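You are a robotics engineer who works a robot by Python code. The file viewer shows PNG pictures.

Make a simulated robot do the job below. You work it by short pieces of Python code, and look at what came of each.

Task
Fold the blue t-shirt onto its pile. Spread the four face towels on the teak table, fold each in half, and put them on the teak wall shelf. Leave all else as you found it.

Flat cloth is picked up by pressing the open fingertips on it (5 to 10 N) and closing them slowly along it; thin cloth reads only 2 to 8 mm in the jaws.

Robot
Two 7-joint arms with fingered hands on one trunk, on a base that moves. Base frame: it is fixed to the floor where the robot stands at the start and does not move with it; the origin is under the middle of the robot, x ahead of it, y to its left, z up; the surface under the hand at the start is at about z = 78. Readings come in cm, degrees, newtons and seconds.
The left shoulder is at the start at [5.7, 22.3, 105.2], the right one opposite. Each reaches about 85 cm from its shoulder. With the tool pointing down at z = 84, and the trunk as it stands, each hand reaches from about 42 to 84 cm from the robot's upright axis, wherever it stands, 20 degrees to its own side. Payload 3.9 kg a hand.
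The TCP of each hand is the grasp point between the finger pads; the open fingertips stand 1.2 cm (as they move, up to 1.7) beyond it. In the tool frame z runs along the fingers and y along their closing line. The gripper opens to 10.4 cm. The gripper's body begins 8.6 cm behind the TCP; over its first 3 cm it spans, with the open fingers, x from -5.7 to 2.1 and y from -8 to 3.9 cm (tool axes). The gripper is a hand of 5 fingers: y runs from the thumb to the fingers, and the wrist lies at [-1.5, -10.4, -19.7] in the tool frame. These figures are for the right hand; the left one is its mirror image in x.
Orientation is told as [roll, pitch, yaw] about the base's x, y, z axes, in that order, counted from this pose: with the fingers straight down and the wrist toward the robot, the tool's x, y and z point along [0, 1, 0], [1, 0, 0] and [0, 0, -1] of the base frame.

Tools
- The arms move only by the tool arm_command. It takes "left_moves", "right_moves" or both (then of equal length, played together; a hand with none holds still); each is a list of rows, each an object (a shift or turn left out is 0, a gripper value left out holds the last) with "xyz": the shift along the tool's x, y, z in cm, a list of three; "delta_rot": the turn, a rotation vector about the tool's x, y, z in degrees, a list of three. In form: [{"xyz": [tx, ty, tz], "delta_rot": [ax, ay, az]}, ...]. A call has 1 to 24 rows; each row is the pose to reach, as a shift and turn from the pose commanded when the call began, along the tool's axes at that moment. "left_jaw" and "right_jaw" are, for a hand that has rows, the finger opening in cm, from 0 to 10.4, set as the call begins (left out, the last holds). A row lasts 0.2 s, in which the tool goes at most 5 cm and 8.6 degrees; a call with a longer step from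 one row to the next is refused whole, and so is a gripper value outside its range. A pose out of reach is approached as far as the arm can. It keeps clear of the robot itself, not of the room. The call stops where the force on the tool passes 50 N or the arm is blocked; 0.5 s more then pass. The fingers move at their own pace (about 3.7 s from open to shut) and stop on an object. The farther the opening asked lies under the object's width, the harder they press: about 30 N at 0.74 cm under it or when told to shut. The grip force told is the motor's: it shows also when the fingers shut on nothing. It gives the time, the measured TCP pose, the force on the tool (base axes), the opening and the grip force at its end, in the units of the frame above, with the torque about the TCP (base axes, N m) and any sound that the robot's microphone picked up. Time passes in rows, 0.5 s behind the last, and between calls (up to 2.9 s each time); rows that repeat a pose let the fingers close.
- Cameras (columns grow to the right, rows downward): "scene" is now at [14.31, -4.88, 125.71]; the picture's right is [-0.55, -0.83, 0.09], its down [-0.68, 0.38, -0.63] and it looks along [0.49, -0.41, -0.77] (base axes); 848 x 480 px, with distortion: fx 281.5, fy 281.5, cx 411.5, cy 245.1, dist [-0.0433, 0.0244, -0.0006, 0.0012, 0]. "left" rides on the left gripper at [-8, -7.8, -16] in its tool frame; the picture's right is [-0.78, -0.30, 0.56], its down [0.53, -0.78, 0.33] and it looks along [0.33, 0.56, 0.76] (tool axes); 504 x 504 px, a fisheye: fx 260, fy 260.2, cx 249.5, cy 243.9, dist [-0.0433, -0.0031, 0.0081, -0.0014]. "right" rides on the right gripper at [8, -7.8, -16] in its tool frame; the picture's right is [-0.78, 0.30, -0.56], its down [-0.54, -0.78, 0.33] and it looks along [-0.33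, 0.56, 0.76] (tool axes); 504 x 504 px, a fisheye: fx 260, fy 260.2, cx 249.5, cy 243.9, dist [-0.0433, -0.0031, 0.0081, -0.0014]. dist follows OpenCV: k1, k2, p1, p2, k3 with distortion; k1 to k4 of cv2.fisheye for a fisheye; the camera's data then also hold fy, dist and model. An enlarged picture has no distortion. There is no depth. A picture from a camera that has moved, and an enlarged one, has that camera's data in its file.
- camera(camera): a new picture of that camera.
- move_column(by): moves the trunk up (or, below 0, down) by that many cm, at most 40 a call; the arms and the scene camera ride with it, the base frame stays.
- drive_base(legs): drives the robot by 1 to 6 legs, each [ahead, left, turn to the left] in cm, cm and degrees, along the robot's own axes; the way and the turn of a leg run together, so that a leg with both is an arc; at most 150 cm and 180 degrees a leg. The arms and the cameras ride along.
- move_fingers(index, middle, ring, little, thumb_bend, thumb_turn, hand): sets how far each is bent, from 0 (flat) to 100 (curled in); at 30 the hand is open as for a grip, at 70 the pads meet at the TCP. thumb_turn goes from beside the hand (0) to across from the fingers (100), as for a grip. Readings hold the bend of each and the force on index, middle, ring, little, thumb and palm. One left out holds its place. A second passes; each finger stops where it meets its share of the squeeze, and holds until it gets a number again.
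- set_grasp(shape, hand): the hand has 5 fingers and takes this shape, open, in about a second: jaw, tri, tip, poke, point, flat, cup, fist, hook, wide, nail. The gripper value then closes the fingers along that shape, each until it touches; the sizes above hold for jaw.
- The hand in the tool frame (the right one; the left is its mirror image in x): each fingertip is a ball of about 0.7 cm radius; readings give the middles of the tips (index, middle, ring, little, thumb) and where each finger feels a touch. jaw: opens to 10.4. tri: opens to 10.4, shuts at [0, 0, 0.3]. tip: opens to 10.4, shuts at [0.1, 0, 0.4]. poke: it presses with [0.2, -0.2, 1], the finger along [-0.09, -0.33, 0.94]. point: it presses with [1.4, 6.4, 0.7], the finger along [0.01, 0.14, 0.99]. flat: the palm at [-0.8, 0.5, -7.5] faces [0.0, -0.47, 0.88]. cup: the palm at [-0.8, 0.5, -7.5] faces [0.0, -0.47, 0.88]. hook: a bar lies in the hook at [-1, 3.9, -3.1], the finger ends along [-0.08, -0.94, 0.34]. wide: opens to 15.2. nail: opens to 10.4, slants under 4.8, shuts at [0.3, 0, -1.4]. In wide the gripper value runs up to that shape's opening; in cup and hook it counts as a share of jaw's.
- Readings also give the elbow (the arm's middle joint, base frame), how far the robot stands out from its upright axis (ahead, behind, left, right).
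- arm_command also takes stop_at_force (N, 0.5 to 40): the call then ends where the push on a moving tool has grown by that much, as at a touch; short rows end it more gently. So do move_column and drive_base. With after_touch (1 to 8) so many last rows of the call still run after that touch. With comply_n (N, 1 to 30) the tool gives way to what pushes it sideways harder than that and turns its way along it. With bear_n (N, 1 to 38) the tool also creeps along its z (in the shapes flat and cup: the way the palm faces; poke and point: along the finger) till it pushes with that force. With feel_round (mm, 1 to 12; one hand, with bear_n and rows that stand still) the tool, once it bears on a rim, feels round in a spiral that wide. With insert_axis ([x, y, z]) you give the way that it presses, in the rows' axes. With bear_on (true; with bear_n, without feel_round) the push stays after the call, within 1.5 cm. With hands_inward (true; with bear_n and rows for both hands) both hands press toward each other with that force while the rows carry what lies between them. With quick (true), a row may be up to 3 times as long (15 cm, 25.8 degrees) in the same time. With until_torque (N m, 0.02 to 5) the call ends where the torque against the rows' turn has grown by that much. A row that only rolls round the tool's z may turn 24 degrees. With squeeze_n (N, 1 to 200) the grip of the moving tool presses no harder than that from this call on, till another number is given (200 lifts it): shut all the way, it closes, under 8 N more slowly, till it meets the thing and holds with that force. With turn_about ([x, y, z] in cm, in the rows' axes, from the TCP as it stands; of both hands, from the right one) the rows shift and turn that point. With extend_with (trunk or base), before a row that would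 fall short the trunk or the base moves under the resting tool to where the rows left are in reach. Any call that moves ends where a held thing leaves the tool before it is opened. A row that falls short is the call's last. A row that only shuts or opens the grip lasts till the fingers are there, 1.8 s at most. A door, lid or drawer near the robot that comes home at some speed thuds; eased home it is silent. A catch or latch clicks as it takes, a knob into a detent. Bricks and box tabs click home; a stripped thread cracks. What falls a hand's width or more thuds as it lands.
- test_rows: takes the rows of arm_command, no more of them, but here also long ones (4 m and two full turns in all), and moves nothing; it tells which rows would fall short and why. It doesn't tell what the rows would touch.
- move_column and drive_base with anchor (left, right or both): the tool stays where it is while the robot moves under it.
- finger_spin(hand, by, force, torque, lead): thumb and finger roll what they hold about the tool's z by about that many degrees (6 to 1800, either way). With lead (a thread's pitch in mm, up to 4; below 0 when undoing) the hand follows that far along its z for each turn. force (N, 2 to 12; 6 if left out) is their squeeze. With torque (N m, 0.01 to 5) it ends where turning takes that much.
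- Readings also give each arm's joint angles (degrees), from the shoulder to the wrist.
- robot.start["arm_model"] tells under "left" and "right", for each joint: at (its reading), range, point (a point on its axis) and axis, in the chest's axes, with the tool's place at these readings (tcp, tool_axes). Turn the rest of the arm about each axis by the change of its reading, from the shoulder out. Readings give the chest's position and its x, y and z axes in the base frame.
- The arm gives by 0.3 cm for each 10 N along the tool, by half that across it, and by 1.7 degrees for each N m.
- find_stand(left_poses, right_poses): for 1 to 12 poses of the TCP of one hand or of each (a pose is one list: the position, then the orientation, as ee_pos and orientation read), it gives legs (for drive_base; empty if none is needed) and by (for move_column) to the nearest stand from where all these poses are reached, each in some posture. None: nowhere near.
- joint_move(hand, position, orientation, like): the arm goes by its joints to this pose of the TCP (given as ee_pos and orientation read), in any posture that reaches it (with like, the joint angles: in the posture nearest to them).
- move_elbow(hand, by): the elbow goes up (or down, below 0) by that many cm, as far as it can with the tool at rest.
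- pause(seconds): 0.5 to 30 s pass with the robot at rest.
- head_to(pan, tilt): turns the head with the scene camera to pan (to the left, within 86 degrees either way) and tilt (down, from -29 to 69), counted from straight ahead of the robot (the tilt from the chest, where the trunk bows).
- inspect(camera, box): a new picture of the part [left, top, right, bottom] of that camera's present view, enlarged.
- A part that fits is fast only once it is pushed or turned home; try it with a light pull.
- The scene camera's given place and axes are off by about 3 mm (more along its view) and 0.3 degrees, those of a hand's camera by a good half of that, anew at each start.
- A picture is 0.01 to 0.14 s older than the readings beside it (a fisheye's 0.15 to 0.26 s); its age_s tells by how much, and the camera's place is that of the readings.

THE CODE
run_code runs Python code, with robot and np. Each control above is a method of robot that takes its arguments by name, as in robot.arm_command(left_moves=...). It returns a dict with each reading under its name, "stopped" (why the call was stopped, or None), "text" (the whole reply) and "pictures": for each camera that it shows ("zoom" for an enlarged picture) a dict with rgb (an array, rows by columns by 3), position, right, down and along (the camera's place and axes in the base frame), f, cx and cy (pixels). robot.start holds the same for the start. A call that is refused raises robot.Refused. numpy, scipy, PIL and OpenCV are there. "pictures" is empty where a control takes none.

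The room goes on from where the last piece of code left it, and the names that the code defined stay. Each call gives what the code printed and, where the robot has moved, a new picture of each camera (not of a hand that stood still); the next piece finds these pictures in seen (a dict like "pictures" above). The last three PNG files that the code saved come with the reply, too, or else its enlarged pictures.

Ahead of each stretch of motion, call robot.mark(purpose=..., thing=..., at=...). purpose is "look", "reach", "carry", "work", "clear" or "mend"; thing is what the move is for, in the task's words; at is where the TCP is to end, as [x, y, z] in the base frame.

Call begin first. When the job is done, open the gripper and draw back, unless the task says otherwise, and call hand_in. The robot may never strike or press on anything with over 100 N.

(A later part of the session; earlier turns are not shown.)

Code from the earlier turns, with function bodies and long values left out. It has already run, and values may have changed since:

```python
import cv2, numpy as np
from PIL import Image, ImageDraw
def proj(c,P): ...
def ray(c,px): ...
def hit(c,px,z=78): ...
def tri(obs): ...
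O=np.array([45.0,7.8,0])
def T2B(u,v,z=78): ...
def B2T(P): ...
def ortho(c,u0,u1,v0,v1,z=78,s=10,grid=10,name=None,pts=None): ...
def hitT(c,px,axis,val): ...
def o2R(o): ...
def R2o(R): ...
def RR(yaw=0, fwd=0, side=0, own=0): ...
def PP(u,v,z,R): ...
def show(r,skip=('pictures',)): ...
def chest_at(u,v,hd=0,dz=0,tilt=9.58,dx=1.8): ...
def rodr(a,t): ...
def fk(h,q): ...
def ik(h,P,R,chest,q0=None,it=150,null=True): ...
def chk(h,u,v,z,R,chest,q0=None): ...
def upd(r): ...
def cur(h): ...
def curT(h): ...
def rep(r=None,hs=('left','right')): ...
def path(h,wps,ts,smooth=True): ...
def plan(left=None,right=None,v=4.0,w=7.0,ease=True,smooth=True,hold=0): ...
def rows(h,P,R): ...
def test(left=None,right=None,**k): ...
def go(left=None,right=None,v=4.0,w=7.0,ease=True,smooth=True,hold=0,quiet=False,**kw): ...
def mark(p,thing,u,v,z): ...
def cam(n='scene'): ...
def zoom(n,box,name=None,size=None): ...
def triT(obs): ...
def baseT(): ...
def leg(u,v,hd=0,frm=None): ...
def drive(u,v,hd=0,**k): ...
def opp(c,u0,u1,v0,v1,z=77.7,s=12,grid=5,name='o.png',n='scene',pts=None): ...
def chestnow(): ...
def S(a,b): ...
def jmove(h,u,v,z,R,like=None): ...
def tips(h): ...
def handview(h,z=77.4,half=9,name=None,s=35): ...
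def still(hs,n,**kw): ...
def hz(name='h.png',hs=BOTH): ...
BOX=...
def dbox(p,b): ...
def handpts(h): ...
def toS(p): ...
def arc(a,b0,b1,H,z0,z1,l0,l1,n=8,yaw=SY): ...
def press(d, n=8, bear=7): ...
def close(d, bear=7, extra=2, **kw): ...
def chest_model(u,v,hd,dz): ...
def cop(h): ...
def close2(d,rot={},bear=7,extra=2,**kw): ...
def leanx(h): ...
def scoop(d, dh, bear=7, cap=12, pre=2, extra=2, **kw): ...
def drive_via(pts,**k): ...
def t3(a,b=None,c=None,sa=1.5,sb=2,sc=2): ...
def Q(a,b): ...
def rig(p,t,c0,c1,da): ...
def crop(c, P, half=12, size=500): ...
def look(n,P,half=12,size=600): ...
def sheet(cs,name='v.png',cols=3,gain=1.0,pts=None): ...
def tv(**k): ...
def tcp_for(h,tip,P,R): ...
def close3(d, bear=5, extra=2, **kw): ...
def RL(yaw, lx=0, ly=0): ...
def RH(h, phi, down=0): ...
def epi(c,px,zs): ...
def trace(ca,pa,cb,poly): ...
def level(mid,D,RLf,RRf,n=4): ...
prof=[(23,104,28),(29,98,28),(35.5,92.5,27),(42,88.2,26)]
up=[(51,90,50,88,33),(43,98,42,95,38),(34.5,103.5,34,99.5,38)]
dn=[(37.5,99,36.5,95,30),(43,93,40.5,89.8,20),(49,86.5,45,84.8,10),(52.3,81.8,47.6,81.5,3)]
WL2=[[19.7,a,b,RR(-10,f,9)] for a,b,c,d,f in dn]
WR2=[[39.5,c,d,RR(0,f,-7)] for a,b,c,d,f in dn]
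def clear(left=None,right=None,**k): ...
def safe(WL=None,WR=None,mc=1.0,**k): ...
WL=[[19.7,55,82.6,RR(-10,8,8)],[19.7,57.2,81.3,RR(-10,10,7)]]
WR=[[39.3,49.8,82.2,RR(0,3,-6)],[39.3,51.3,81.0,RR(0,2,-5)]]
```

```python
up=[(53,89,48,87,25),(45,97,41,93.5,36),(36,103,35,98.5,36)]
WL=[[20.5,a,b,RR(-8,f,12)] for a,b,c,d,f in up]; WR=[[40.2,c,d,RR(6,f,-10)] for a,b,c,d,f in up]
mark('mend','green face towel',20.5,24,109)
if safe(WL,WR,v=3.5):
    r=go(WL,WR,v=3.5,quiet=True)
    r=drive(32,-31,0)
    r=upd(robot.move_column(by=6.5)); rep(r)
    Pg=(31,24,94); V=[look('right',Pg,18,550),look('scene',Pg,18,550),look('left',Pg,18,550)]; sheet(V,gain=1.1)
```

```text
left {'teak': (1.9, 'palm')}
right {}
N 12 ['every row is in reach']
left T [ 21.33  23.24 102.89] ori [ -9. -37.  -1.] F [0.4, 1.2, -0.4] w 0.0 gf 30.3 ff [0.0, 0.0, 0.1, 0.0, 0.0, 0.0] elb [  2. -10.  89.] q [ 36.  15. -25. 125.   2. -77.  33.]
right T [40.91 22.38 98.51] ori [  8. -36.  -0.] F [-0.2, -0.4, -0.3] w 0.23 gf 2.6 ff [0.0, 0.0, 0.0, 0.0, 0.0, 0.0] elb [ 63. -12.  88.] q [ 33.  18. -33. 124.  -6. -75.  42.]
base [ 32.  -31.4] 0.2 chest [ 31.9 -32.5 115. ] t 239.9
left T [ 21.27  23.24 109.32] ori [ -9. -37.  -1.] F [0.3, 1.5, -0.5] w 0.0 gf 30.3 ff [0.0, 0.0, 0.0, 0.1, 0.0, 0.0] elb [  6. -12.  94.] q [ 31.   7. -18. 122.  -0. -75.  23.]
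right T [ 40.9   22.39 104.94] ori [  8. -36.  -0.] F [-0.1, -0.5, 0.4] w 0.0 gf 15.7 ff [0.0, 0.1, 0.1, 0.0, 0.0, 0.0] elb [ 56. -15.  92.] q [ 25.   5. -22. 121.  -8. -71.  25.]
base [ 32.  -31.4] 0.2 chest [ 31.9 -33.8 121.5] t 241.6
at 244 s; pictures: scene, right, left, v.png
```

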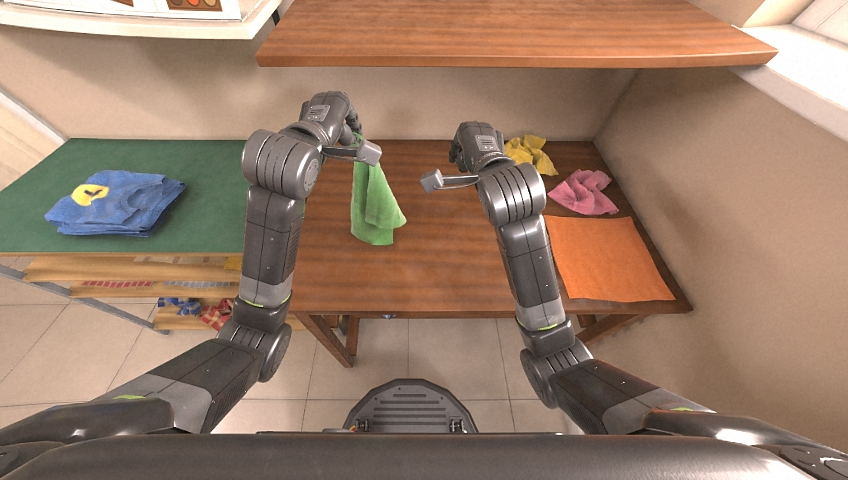

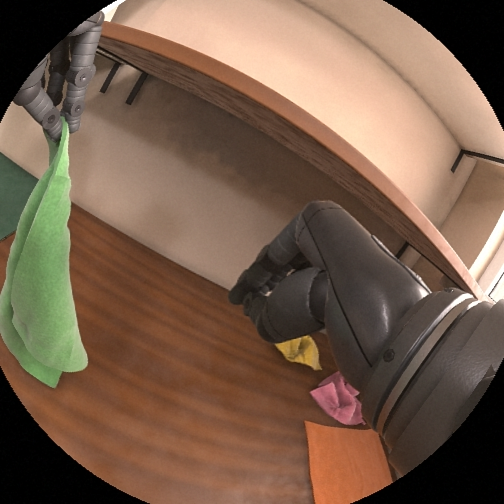

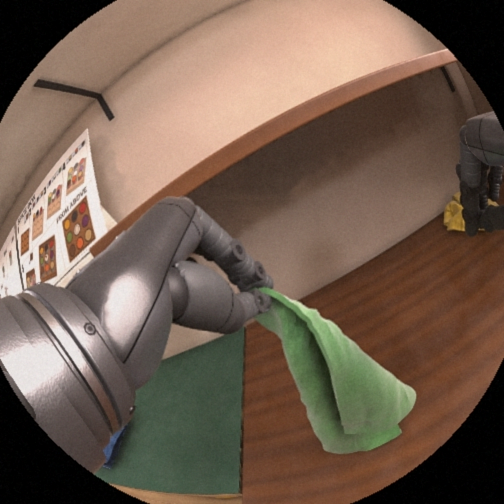

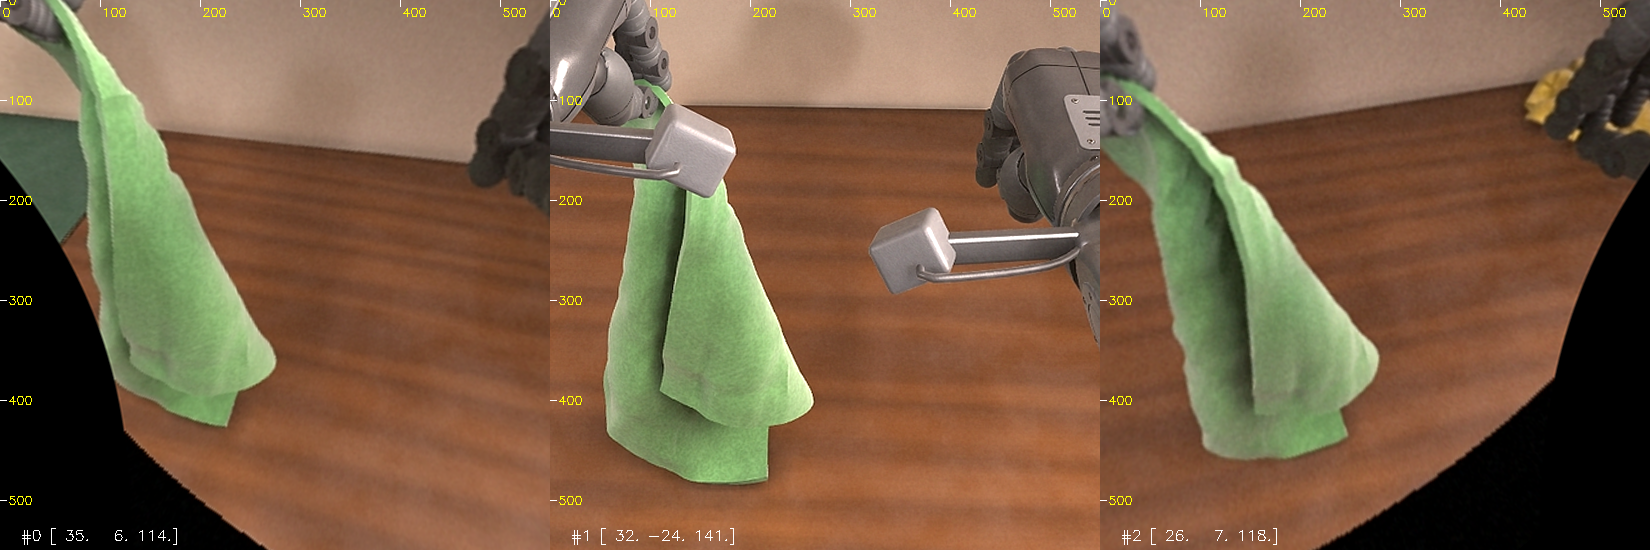

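```python
rep()
Pg=(23,24,88); V=[look('right',Pg,13,550),look('scene',Pg,13,550),look('left',Pg,13,550)]; sheet(V,gain=1.1)
```

```text
left T [ 21.27  23.24 109.32] ori [ -9. -37.  -1.] F [0.3, 1.5, -0.5] w 0.0 gf 30.3 ff [0.0, 0.0, 0.0, 0.1, 0.0, 0.0] elb [  6. -12.  94.] q [ 31.   7. -18. 122.  -0. -75.  23.]
right T [ 40.9   22.39 104.94] ori [  8. -36.  -0.] F [-0.1, -0.5, 0.4] w 0.0 gf 15.7 ff [0.0, 0.1, 0.1, 0.0, 0.0, 0.0] elb [ 56. -15.  92.] q [ 25.   5. -22. 121.  -8. -71.  25.]
base [ 32.  -31.4] 0.2 chest [ 31.9 -33.8 121.5] t 241.6
at 247 s; pictures: v.png
```

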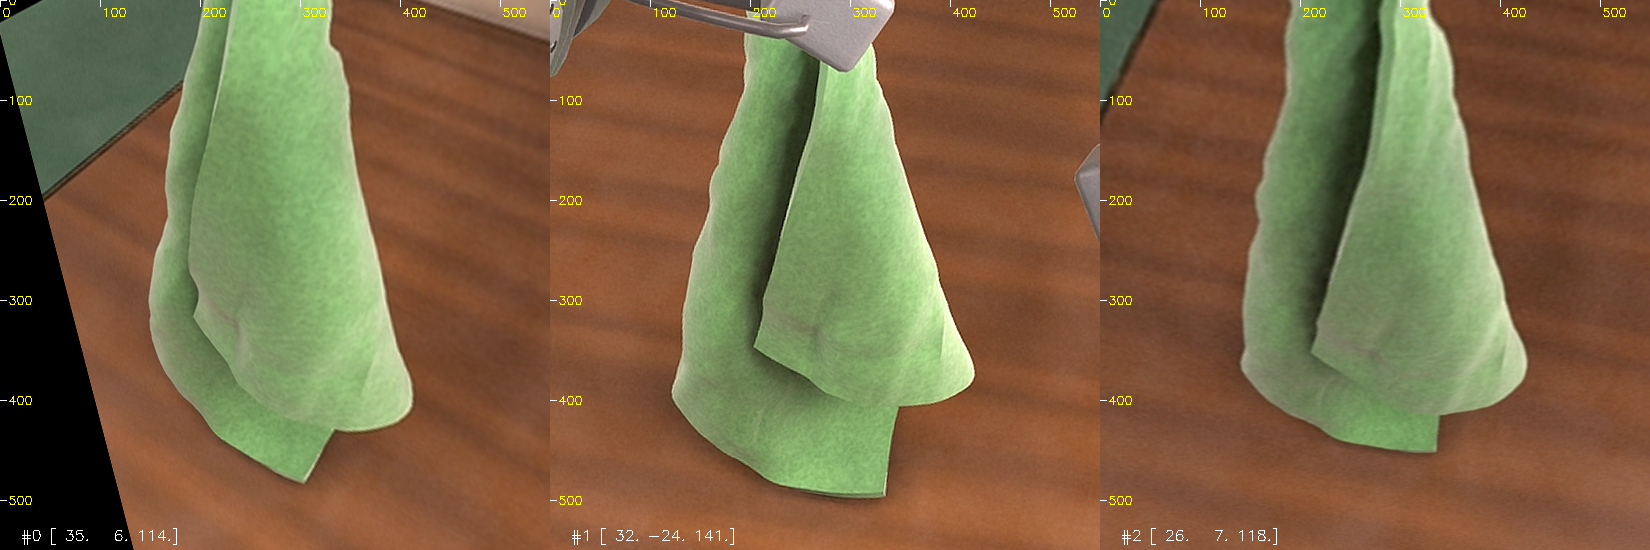

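```python
print('C1',tv(v0=(195,316),v1=(205,346),v2=(212,352)))
WL=[[23,21,114,RL(-25,33,-4)],[26,19,117.5,RL(-65,25,0)]]; WR=[[43,16,101,RR(20,35,-35)],[41,9,95,RH('right',125,10)]]
mark('mend','green face towel',26,19,117.5)
if safe(WL,WR):
    r=go(WL,WR,right_jaw=3.6)
    Pg=(27,19,93); V=[look('right',Pg,14,550),look('scene',Pg,14,550),look('left',Pg,14,550)]; sheet(V,gain=1.1)
```

```text
C1 (array([20.5, 20.5, 86.3]), array([6.2, 4.4, 6.2]))
left {}
right {}
N 15 ['every row is in reach']
  | left joints allow a turn about the tool's z of: [150.0, -180.0]
  | right joints allow a turn about the tool's z of: [40.0, -280.0]
left T [ 26.01  18.98 117.53] ori [ -0. -25. -65.] F [-0.2, 0.8, -0.2] w 0.0 gf 29.4 ff [0.0, 0.0, 0.1, 0.0, 0.1, 0.0] elb [  1.  -2. 106.] q [ 58.  15. -14. 100.  70. -91. -16.]
right T [41.    8.9  95.11] ori [ 80.  -0. -55.] F [0.2, -0.5, 0.2] w 3.54 gf 0.0 ff [0.1, 0.0, 0.0, 0.0, 0.1, 0.0] elb [ 56. -40.  90.] q [-21.   4. -25. 128. -54. -35. 131.]
base [ 32.  -31.4] 0.2 chest [ 31.8 -33.9 121.6] t 252.1
at 254 s; pictures: scene, right, left, v.png
```

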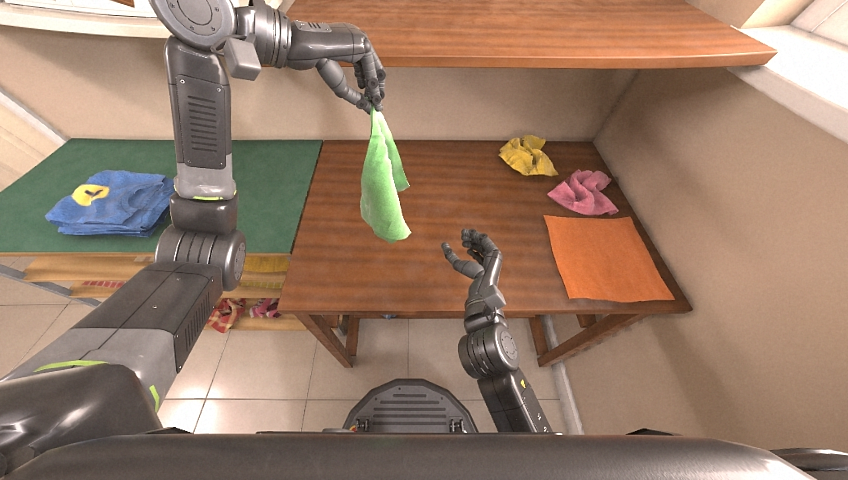

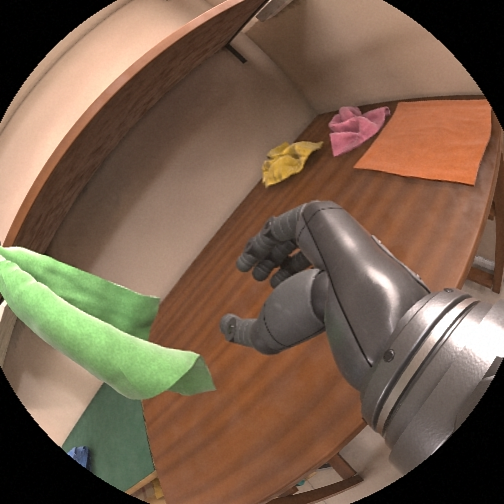

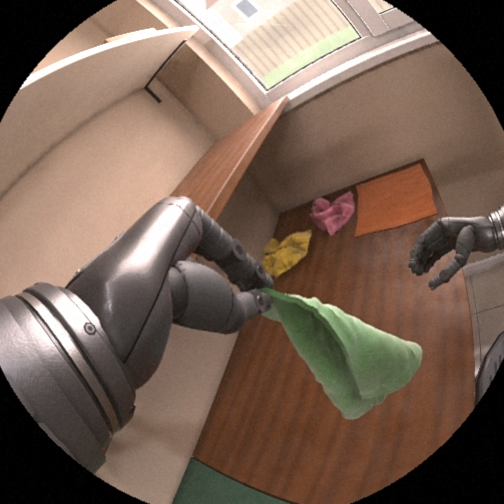

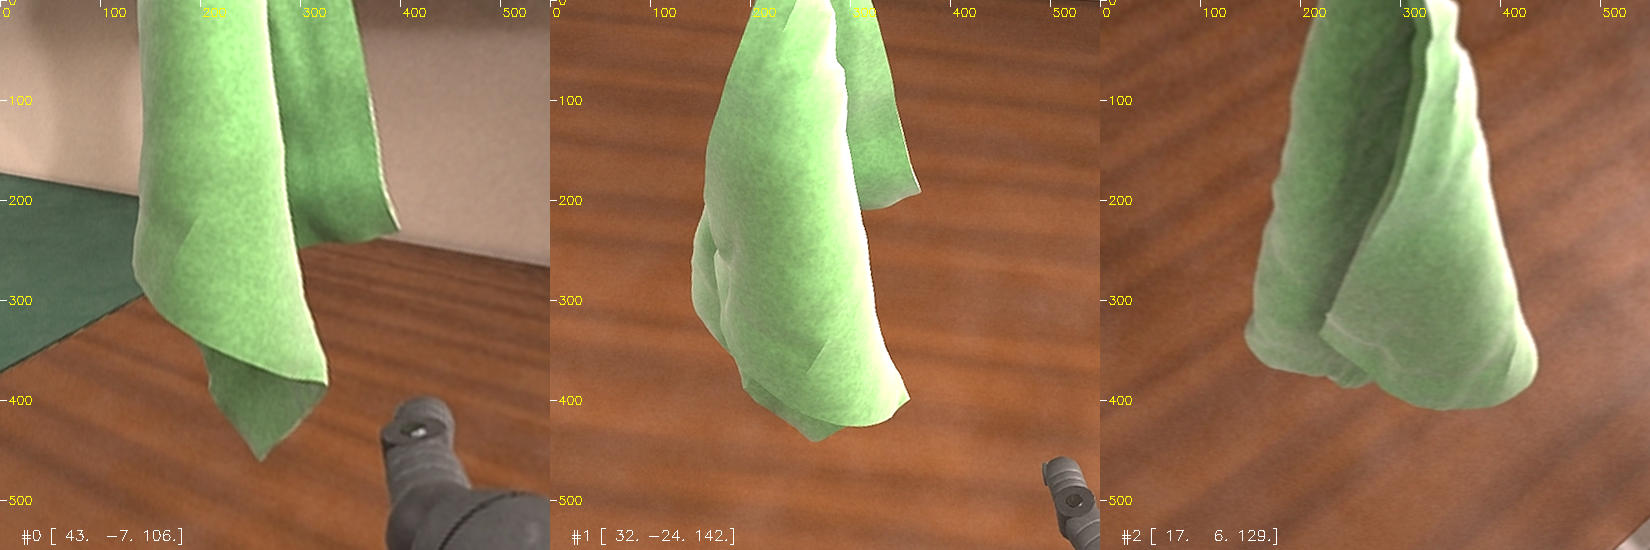

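```python
print('tip',tv(v0=(399,230),v1=(370,192)))
Pg=tuple(tv(v0=(399,230),v1=(370,192))[0]+[-1.5,0,1]); V=[look('right',Pg,6,550),look('scene',Pg,6,550)]; sheet(V,gain=1.0)
```

```text
tip (array([31.5, 23.9, 94.8]), array([2.1, 2.1]))
at 254 s; pictures: v.png
```

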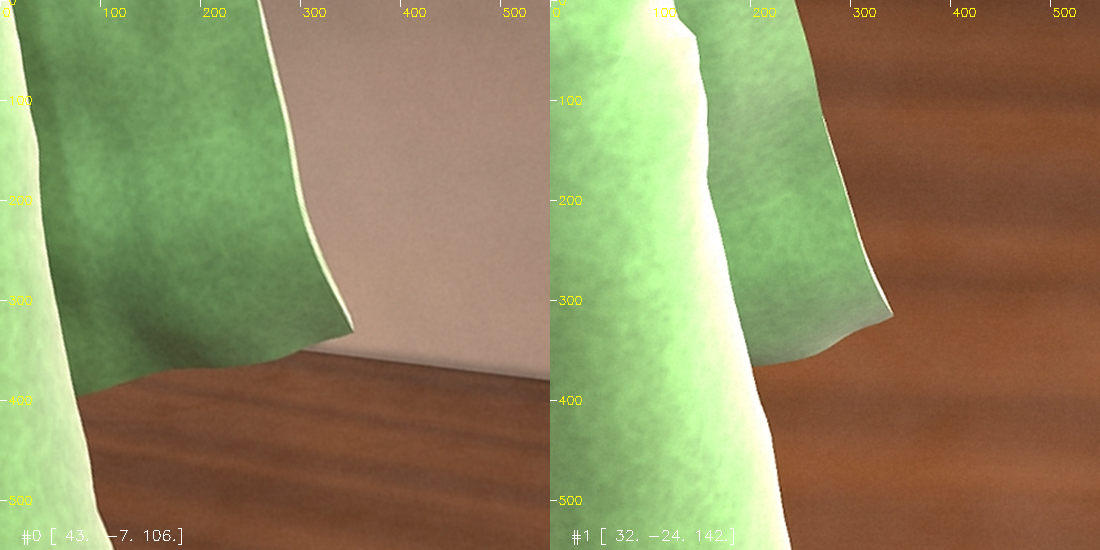

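```python
print('tip',tv(v0=(353,331),v1=(343,315)))
trace(V[0],[(335,295),(303,215),(285,110),(262,5)],V[1],[(343,315),(315,250),(295,185),(272,115),(245,0)])
trace(V[0],[(300,350),(240,366),(150,374),(90,394)],V[1],[(343,315),(300,333),(260,356),(205,366)])
```

```text
tip (array([31.6, 24.1, 94.6]), array([6.9, 6.8]))
(335, 295) (array([30.9, 25.1, 95.1]), array([0.1, 0.1]))
(303, 215) (array([30.8, 23.6, 97.3]), array([0.2, 0.2]))
(285, 110) (array([30.1, 24.2, 99.4]), array([0., 0.]))
(262, 5) (array([ 29.7,  23.9, 101.6]), array([0.2, 0.2]))
(300, 350) (array([30.6, 23.8, 94.2]), array([0.1, 0.1]))
(240, 366) (array([29.4, 23.3, 93.8]), array([0.4, 0.4]))
(150, 374) (array([28.2, 22.2, 94.1]), array([22.3, 22. ]))
(90, 394) (array([27.9, 21.2, 94.4]), array([53.7, 52.1]))
at 254 s; pictures: none, as the robot has not moved
```

```python
Rg=RH('right',180,10); G=np.array([29.1,23.5,96.2]); zT=B2T(O+Rg[:,2]); yT=B2T(O+Rg[:,1])
mark('reach','green face towel',*G)
WR=[[41,19,97,RH('right',155,10)],list(G-5.2*zT)+[Rg]]
if safe(None,WR):
    r=go(None,WR,right_jaw=3.8)
    Pg=tuple(G); V=[look('right',Pg,7,550),look('scene',Pg,7,550)]
    tp=tips('right'); sheet(V,gain=1.0,pts=[tp[0]+5.2*zT,tp[1]+5.2*zT,tp[4]+5.2*zT,G,(31.6,24,94.7)])
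```

```text
right {}
N 10 ['every row is in reach']
  | right joints allow a turn about the tool's z of: [50.0, -90.0]
right T [34.31 23.62 97.07] ori [80.  0.  0.] F [-0.1, -0.3, 0.4] w 3.66 gf 0.1 ff [0.0, 0.0, 0.1, 0.0, 0.0, 0.0] elb [ 74.  -8. 107.] q [ 57.  41. -80.  87.  21.   8. 127.]
base [ 32.  -31.4] 0.2 chest [ 31.9 -33.7 121.5] t 256.3
at 256 s; pictures: scene, right, v.png
```

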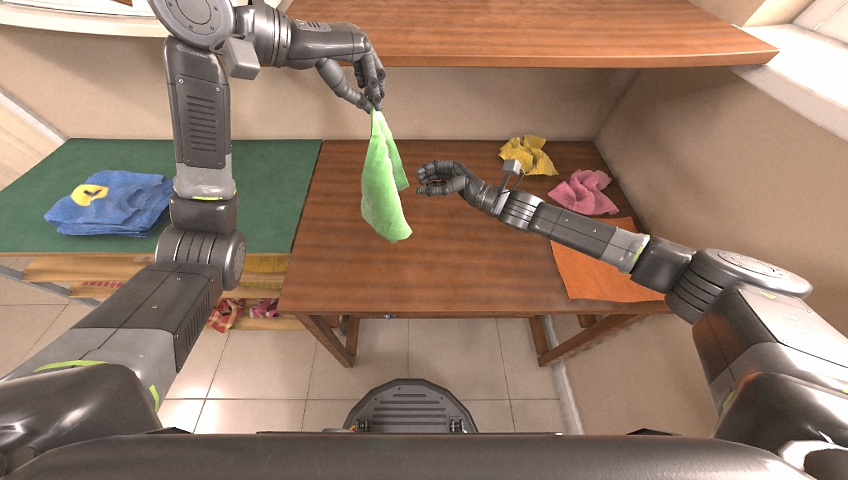

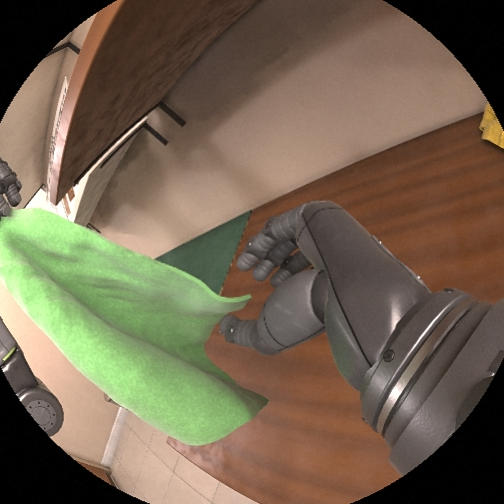

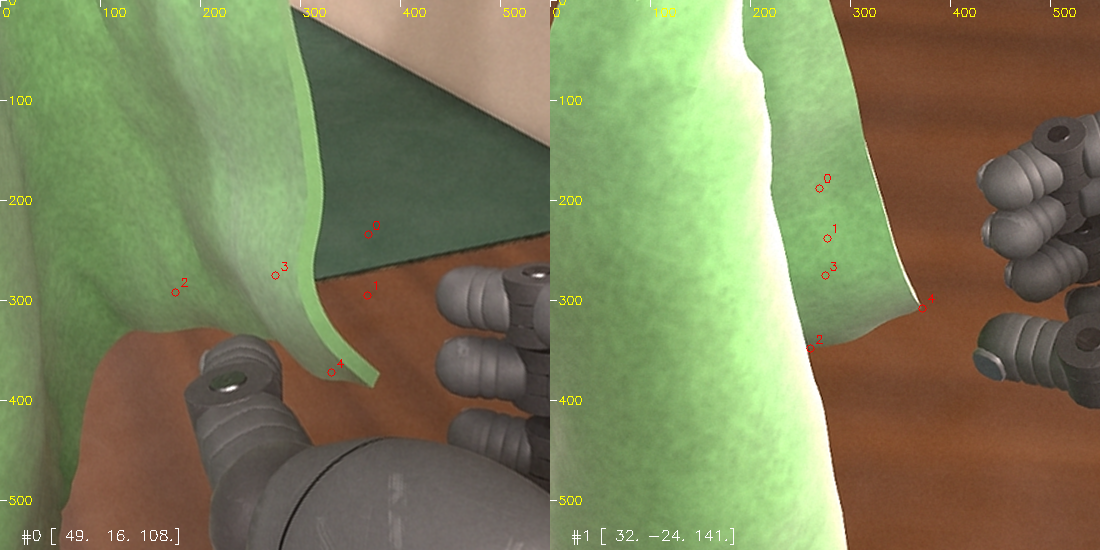

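```python
print(tv(v0=(375,380),v1=(372,308)))
G=np.array([28.8,24.2,95.8])
r=go(None,[list(G-3.2*zT)+[Rg],list(G)+[Rg]],v=1.6,quiet=True)
r=still(('right',),1,right_jaw=0)
Pg=tuple(G); V=[look('right',Pg,7,550),look('scene',Pg,7,550)]; sheet(V,gain=1.0)
print(np.linalg.norm(curT('left')-curT('right')))
```

```text
(array([31.5, 25.1, 93.9]), array([9. , 8.5]))
  | right joints allow a turn about the tool's z of: [50.0, -80.0]
right T [28.81 24.1  95.83] ori [80.  0.  0.] F [-0.4, -0.3, 0.1] w 0.0 gf 29.9 ff [0.0, 0.0, 0.0, 0.0, 0.1, 0.0] elb [ 70.  -7. 105.] q [ 54.  32. -77.  83.  20.   4. 124.]
base [ 32.  -31.4] 0.2 chest [ 31.9 -33.7 121.5] t 260.9
22.39070119491572
at 262 s; pictures: scene, right, v.png
```

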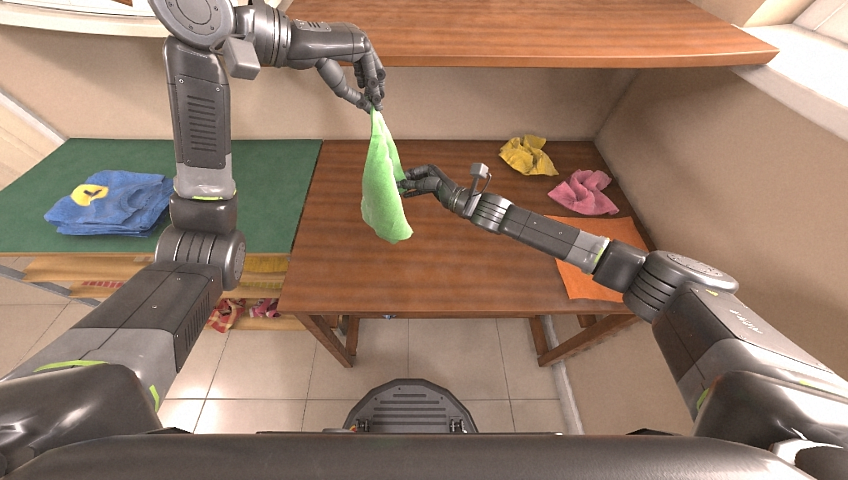

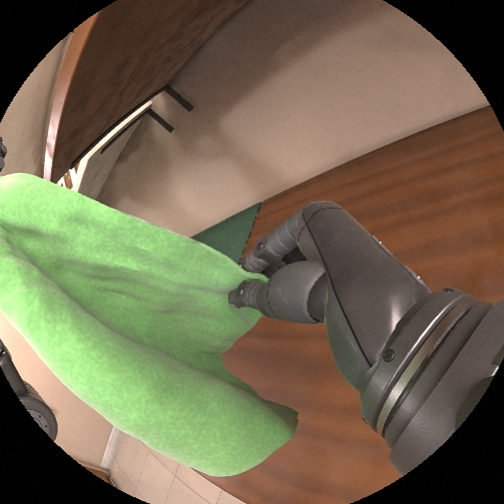

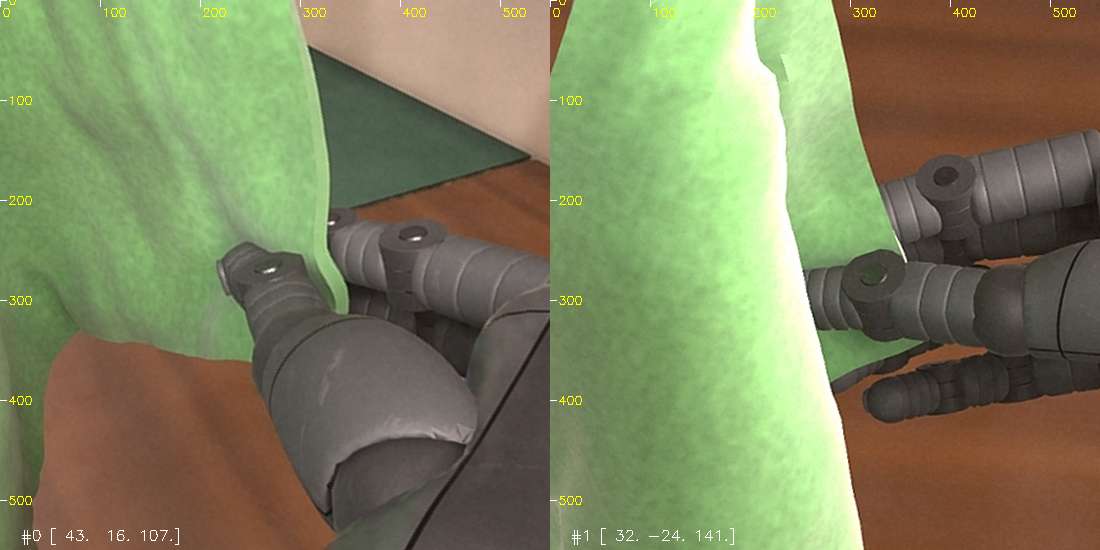

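```python
WL,WR=level((32,5.5,107),21.8,RR(-85,8,18),RR(4,4,-18))
for w_,b in zip(zip(WL,WR),(1.5,2.5,1.5,0)): w_[0][2]+=b; w_[1][2]+=b
mark('work','green face towel',*WL[-1][:3])
if safe(WL,WR):
    r=go(WL,WR); Pg=(32,6,95); V=[look('right',Pg,18,550),look('scene',Pg,18,550),look('left',Pg,18,550)]; sheet(V,gain=1.0)
```

```text
left {}
right {}
N 11 ['every row is in reach']
  | left joints allow a turn about the tool's z of: [170.0, -60.0]
  | right joints allow a turn about the tool's z of: [130.0, -40.0]
left T [ 21.19   5.4  107.05] ori [  6. -19. -85.] F [-0.9, -1.4, 0.3] w 0.0 gf 29.8 ff [0.0, 0.0, 0.0, 0.0, 0.0, 0.0] elb [ -6. -12.  99.] q [ 35.  28.  -9. 124.  86. -94. -29.]
right T [ 42.88   5.42 106.99] ori [18. -5.  3.] F [0.7, 1.4, -0.2] w 0.0 gf 30.3 ff [0.0, 0.1, 0.0, 0.1, 0.0, 0.0] elb [ 80. -12. 131.] q [ 121.   55. -115.  143.   55.  -60.  103.]
base [ 32.  -31.4] 0.2 chest [ 31.9 -33.9 121.5] t 264.7
at 268 s; pictures: scene, right, left, v.png
```

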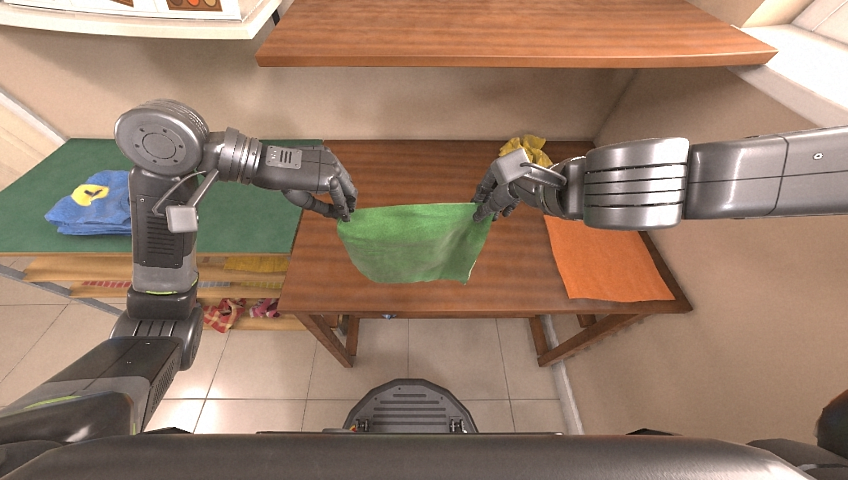

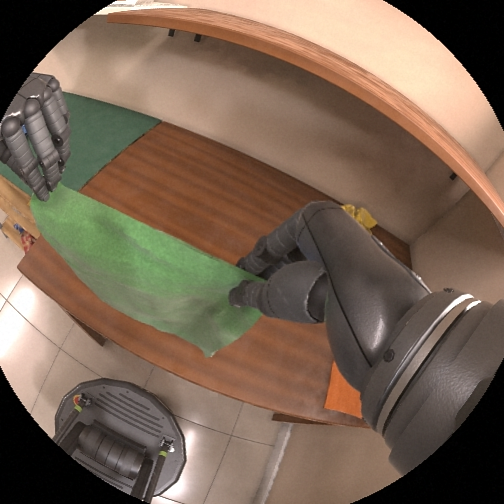

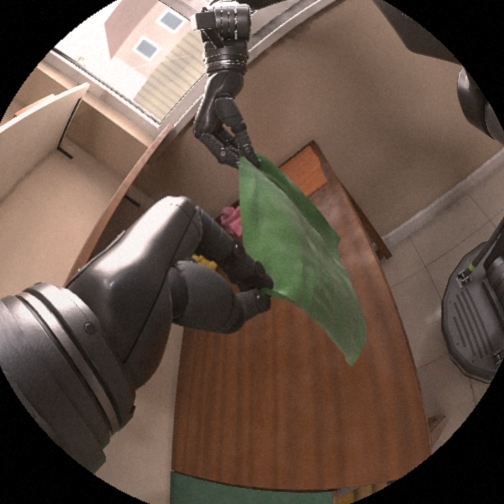

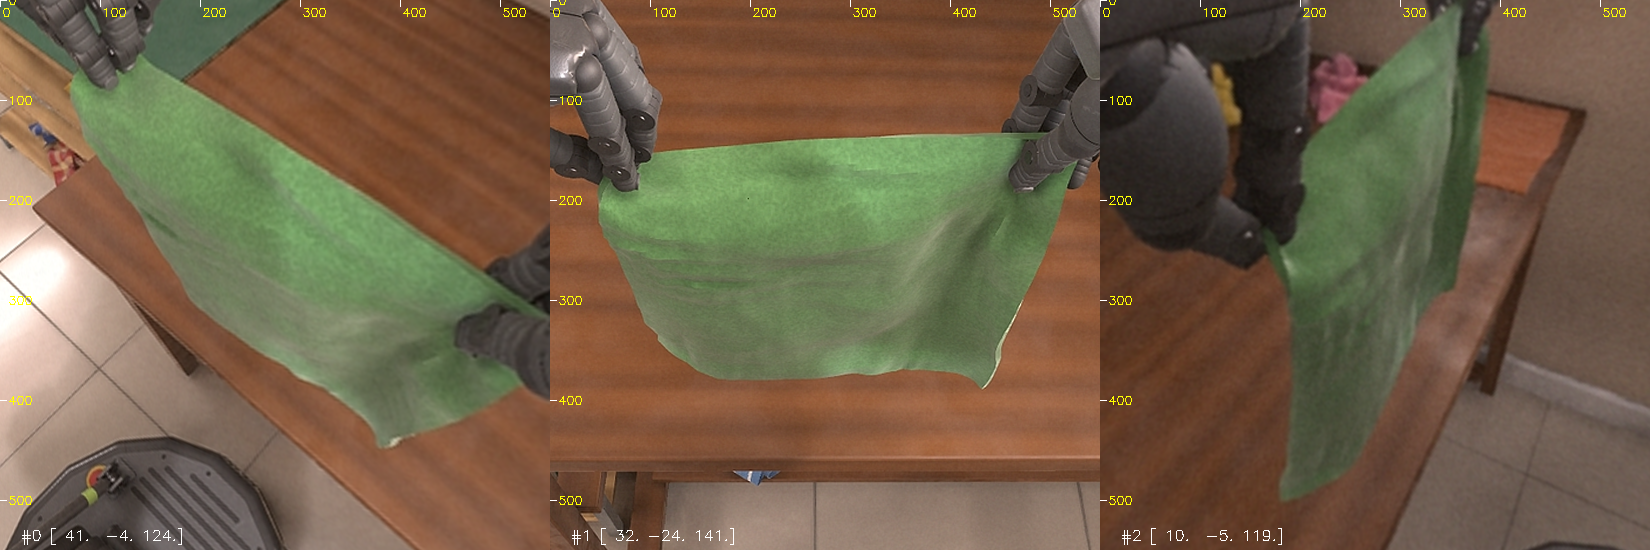

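```python
bl=tv(v1=(105,335),v2=(183,499)); br=tv(v0=(380,445),v1=(432,388),v2=(355,288)); print(bl,br)
trace(V[2],[(183,499),(250,468),(300,375)],V[1],[(85,300),(105,335),(130,365),(170,379),(260,379),(350,370),(410,372),(432,388)])
```

```text
(array([19.5,  5.9, 87. ]), array([1.4, 1.7])) (array([44.3,  3.9, 83.4]), array([5.9, 8.4, 2.6]))
(183, 499) (array([26.6, 14.3, 62.9]), array([0., 0.]))
(250, 468) (array([21.9,  2.4, 89.8]), array([0., 0.]))
(300, 375) (array([ 21.9,  -0.4, 100.6]), array([0.1, 0.1]))
at 268 s; pictures: none, as the robot has not moved
```

```python
print([B2T(hit(V[2],(183,499),z)).round(1) for z in (82,83.5,85)])
prof=[(7,102.3,0.05),(9.5,100.7,0.15),(14.5,98.8,0.3),(21,93.5,0.5),(28,86.8,0.75),(33,82.6,0.92),(34.8,81.1,1)]
WL=[[21.1,v,z,RR(-85-5*t,8+10*t,18+8*t)] for v,z,t in prof]; WR=[[42.9,v,z,RR(4-4*t,4-12*t,-18+3*t)] for v,z,t in prof]
mark('work','green face towel',*WL[-1][:3])
if safe(WL,WR,v=2.8):
    r=go(WL,WR,v=2.8); zc=opp(cam(),5,60,0,48,z=78.5,s=20); hz()
```

```text
[array([20.9,  7.5, 82. ]), array([20.5,  7. , 83.5]), array([20. ,  6.5, 85. ])]
left {}
right {}
N 17 ['left hand would fall short: row 16, 17 (row 16: the arm is stretched; short by 1.6 cm and 1.0 degrees; the last pose is in reach with the trunk moved by -15.0 cm; with extend_with the robot looks for a place from which the rows are in reach)']
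at 269 s; pictures: scene
```

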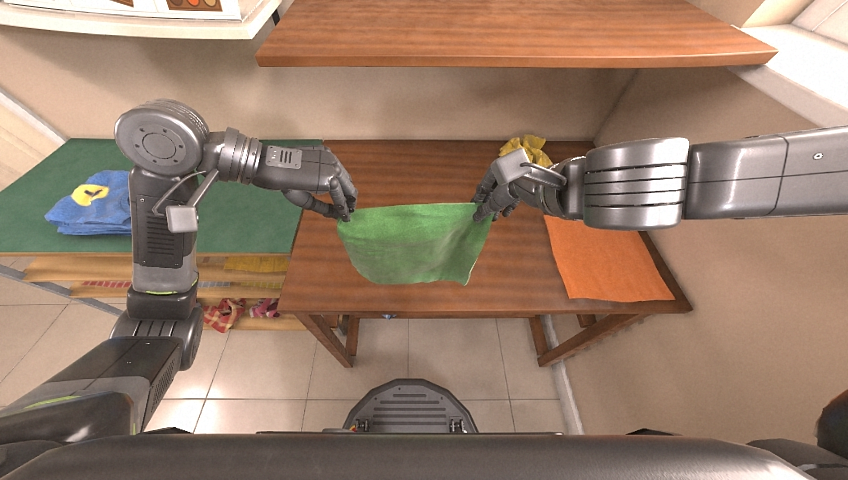

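```python
prof=[(7,102.3,0.05),(9.3,100.5,0.15),(13.5,98.3,0.3),(19.5,93,0.5),(26,86.6,0.75),(31,82.5,0.92),(32.6,81.1,1)]
WL=[[21.1,v,z,RR(-85+10*t,8+14*t,18+6*t)] for v,z,t in prof]; WR=[[42.9,v,z,RR(4-4*t,4-10*t,-18+3*t)] for v,z,t in prof]
mark('work','green face towel',*WL[-1][:3])
if safe(WL,WR,v=2.8):
    r=go(WL,WR,v=2.8); zc=opp(cam(),5,60,0,48,z=78.5,s=20); hz()
```

```text
left {}
right {}
N 16 ['every row is in reach']
  | left joints allow a turn about the tool's z of: [10.0, -70.0]
  | right joints allow a turn about the tool's z of: [60.0, 0.0]
left T [20.94 32.75 81.03] ori [ 15. -28. -74.] F [-0.8, -0.4, -0.4] w 0.0 gf 29.8 ff [0.0, 0.0, 0.0, 0.1, 0.1, 0.1] elb [  5.  -5. 100.] q [  46.    8.   -9.   36.   81.  -62. -102.]
right T [42.83 32.65 80.95] ori [15.  6.  2.] F [0.5, 1.6, 0.2] w 0.0 gf 29.9 ff [0.1, 0.0, 0.1, 0.0, 0.0, 0.1] elb [ 63.   1. 116.] q [  82.   18. -118.   53.   89.  -27.   48.]
base [ 32.  -31.4] 0.2 chest [ 31.9 -33.6 121.6] t 273.4
at 274 s; pictures: scene, right, left, o.png, h.png
```

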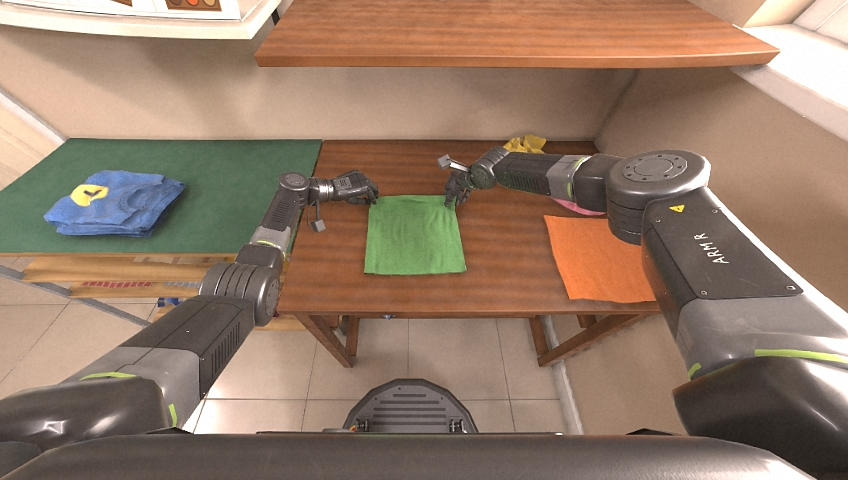

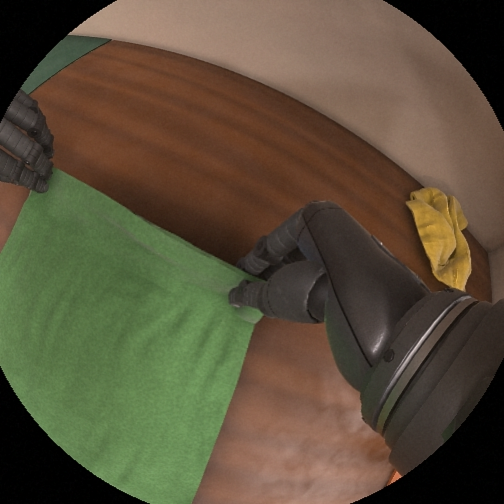

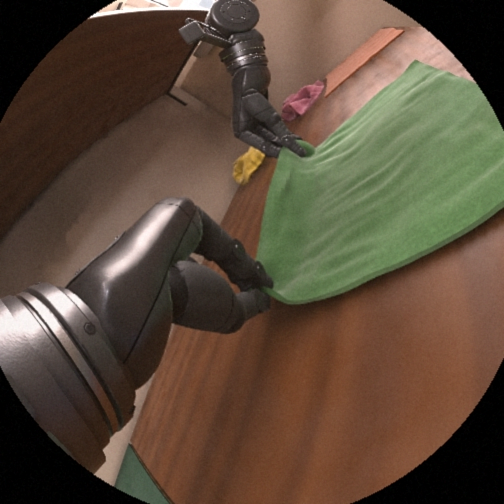

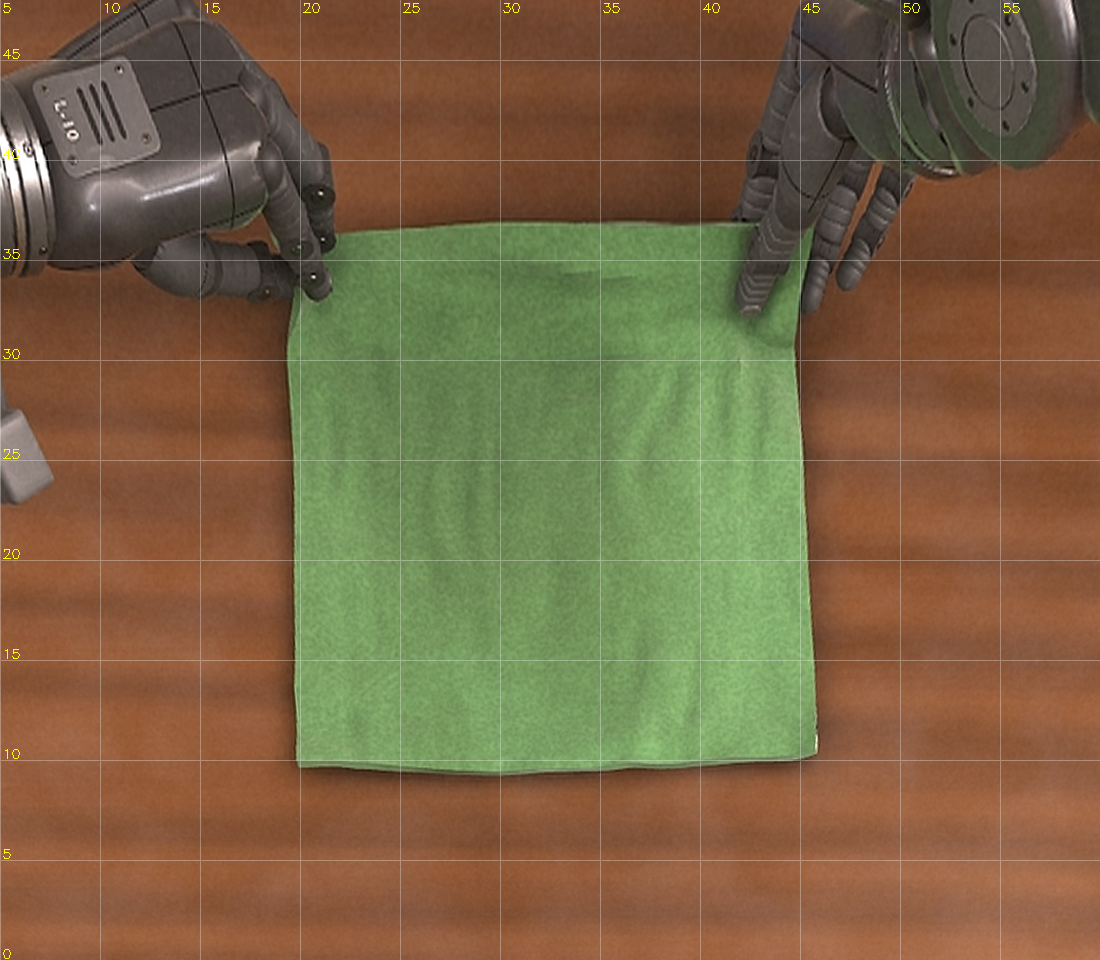

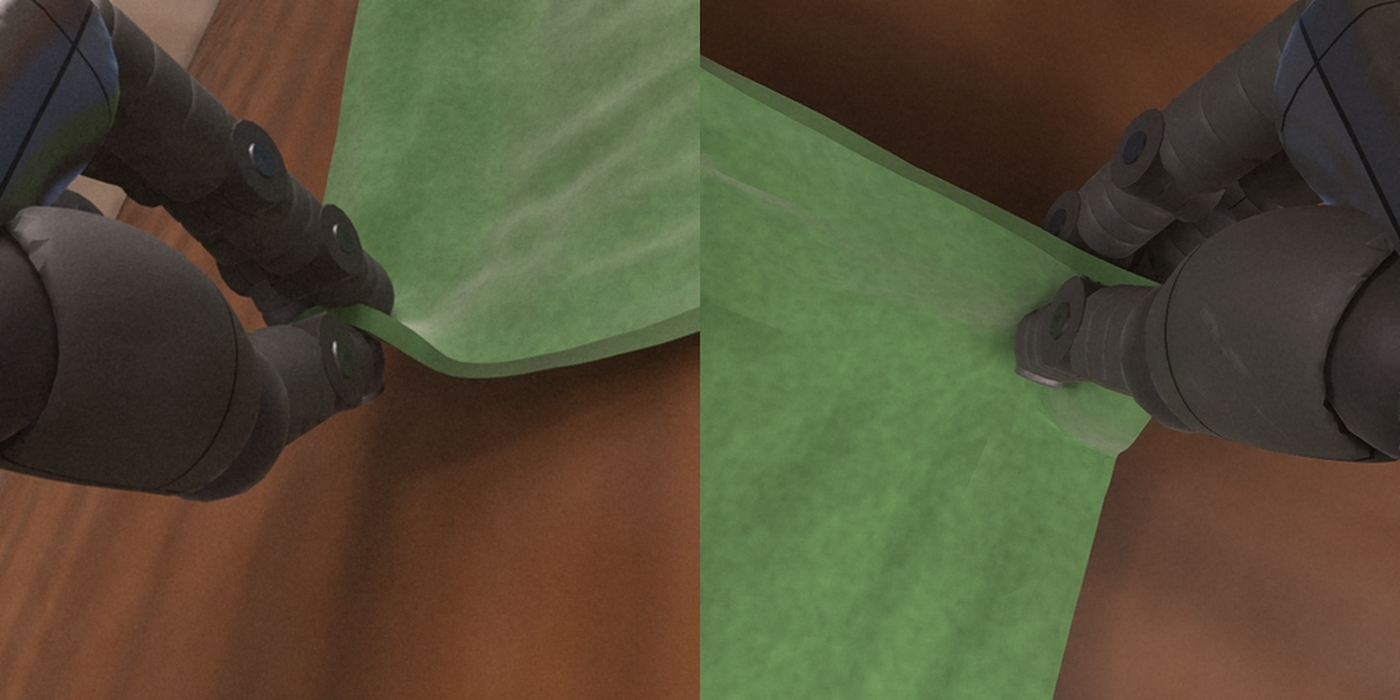

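```python
import inspect as _i
rep()
```

```text
left T [20.94 32.75 81.03] ori [ 15. -28. -74.] F [-0.8, -0.4, -0.4] w 0.0 gf 29.8 ff [0.0, 0.0, 0.0, 0.1, 0.1, 0.1] elb [  5.  -5. 100.] q [  46.    8.   -9.   36.   81.  -62. -102.]
right T [42.83 32.65 80.95] ori [15.  6.  2.] F [0.5, 1.6, 0.2] w 0.0 gf 29.9 ff [0.1, 0.0, 0.1, 0.0, 0.0, 0.1] elb [ 63.   1. 116.] q [  82.   18. -118.   53.   89.  -27.   48.]
base [ 32.  -31.4] 0.2 chest [ 31.9 -33.6 121.6] t 273.4
at 274 s; pictures: none, as the robot has not moved
```

```python
c=cam(); Image.fromarray(c['rgb']).save('s.png')
opp(c,5,65,0,50,z=78.3,s=16)
hz()
print(tips('left').round(1)); print(tips('right').round(1))
```

```text
[[21.7 32.3 80.6]
 [21.1 33.6 80.9]
 [20.  35.2 81.5]
 [19.  36.2 83. ]
 [20.4 32.8 80.4]]
[[42.1 33.3 80.6]
 [43.8 32.8 80.1]
 [45.5 32.6 80.1]
 [47.3 33.  80.9]
 [42.7 32.4 80.6]]
at 274 s; pictures: s.png, o.png, h.png
```

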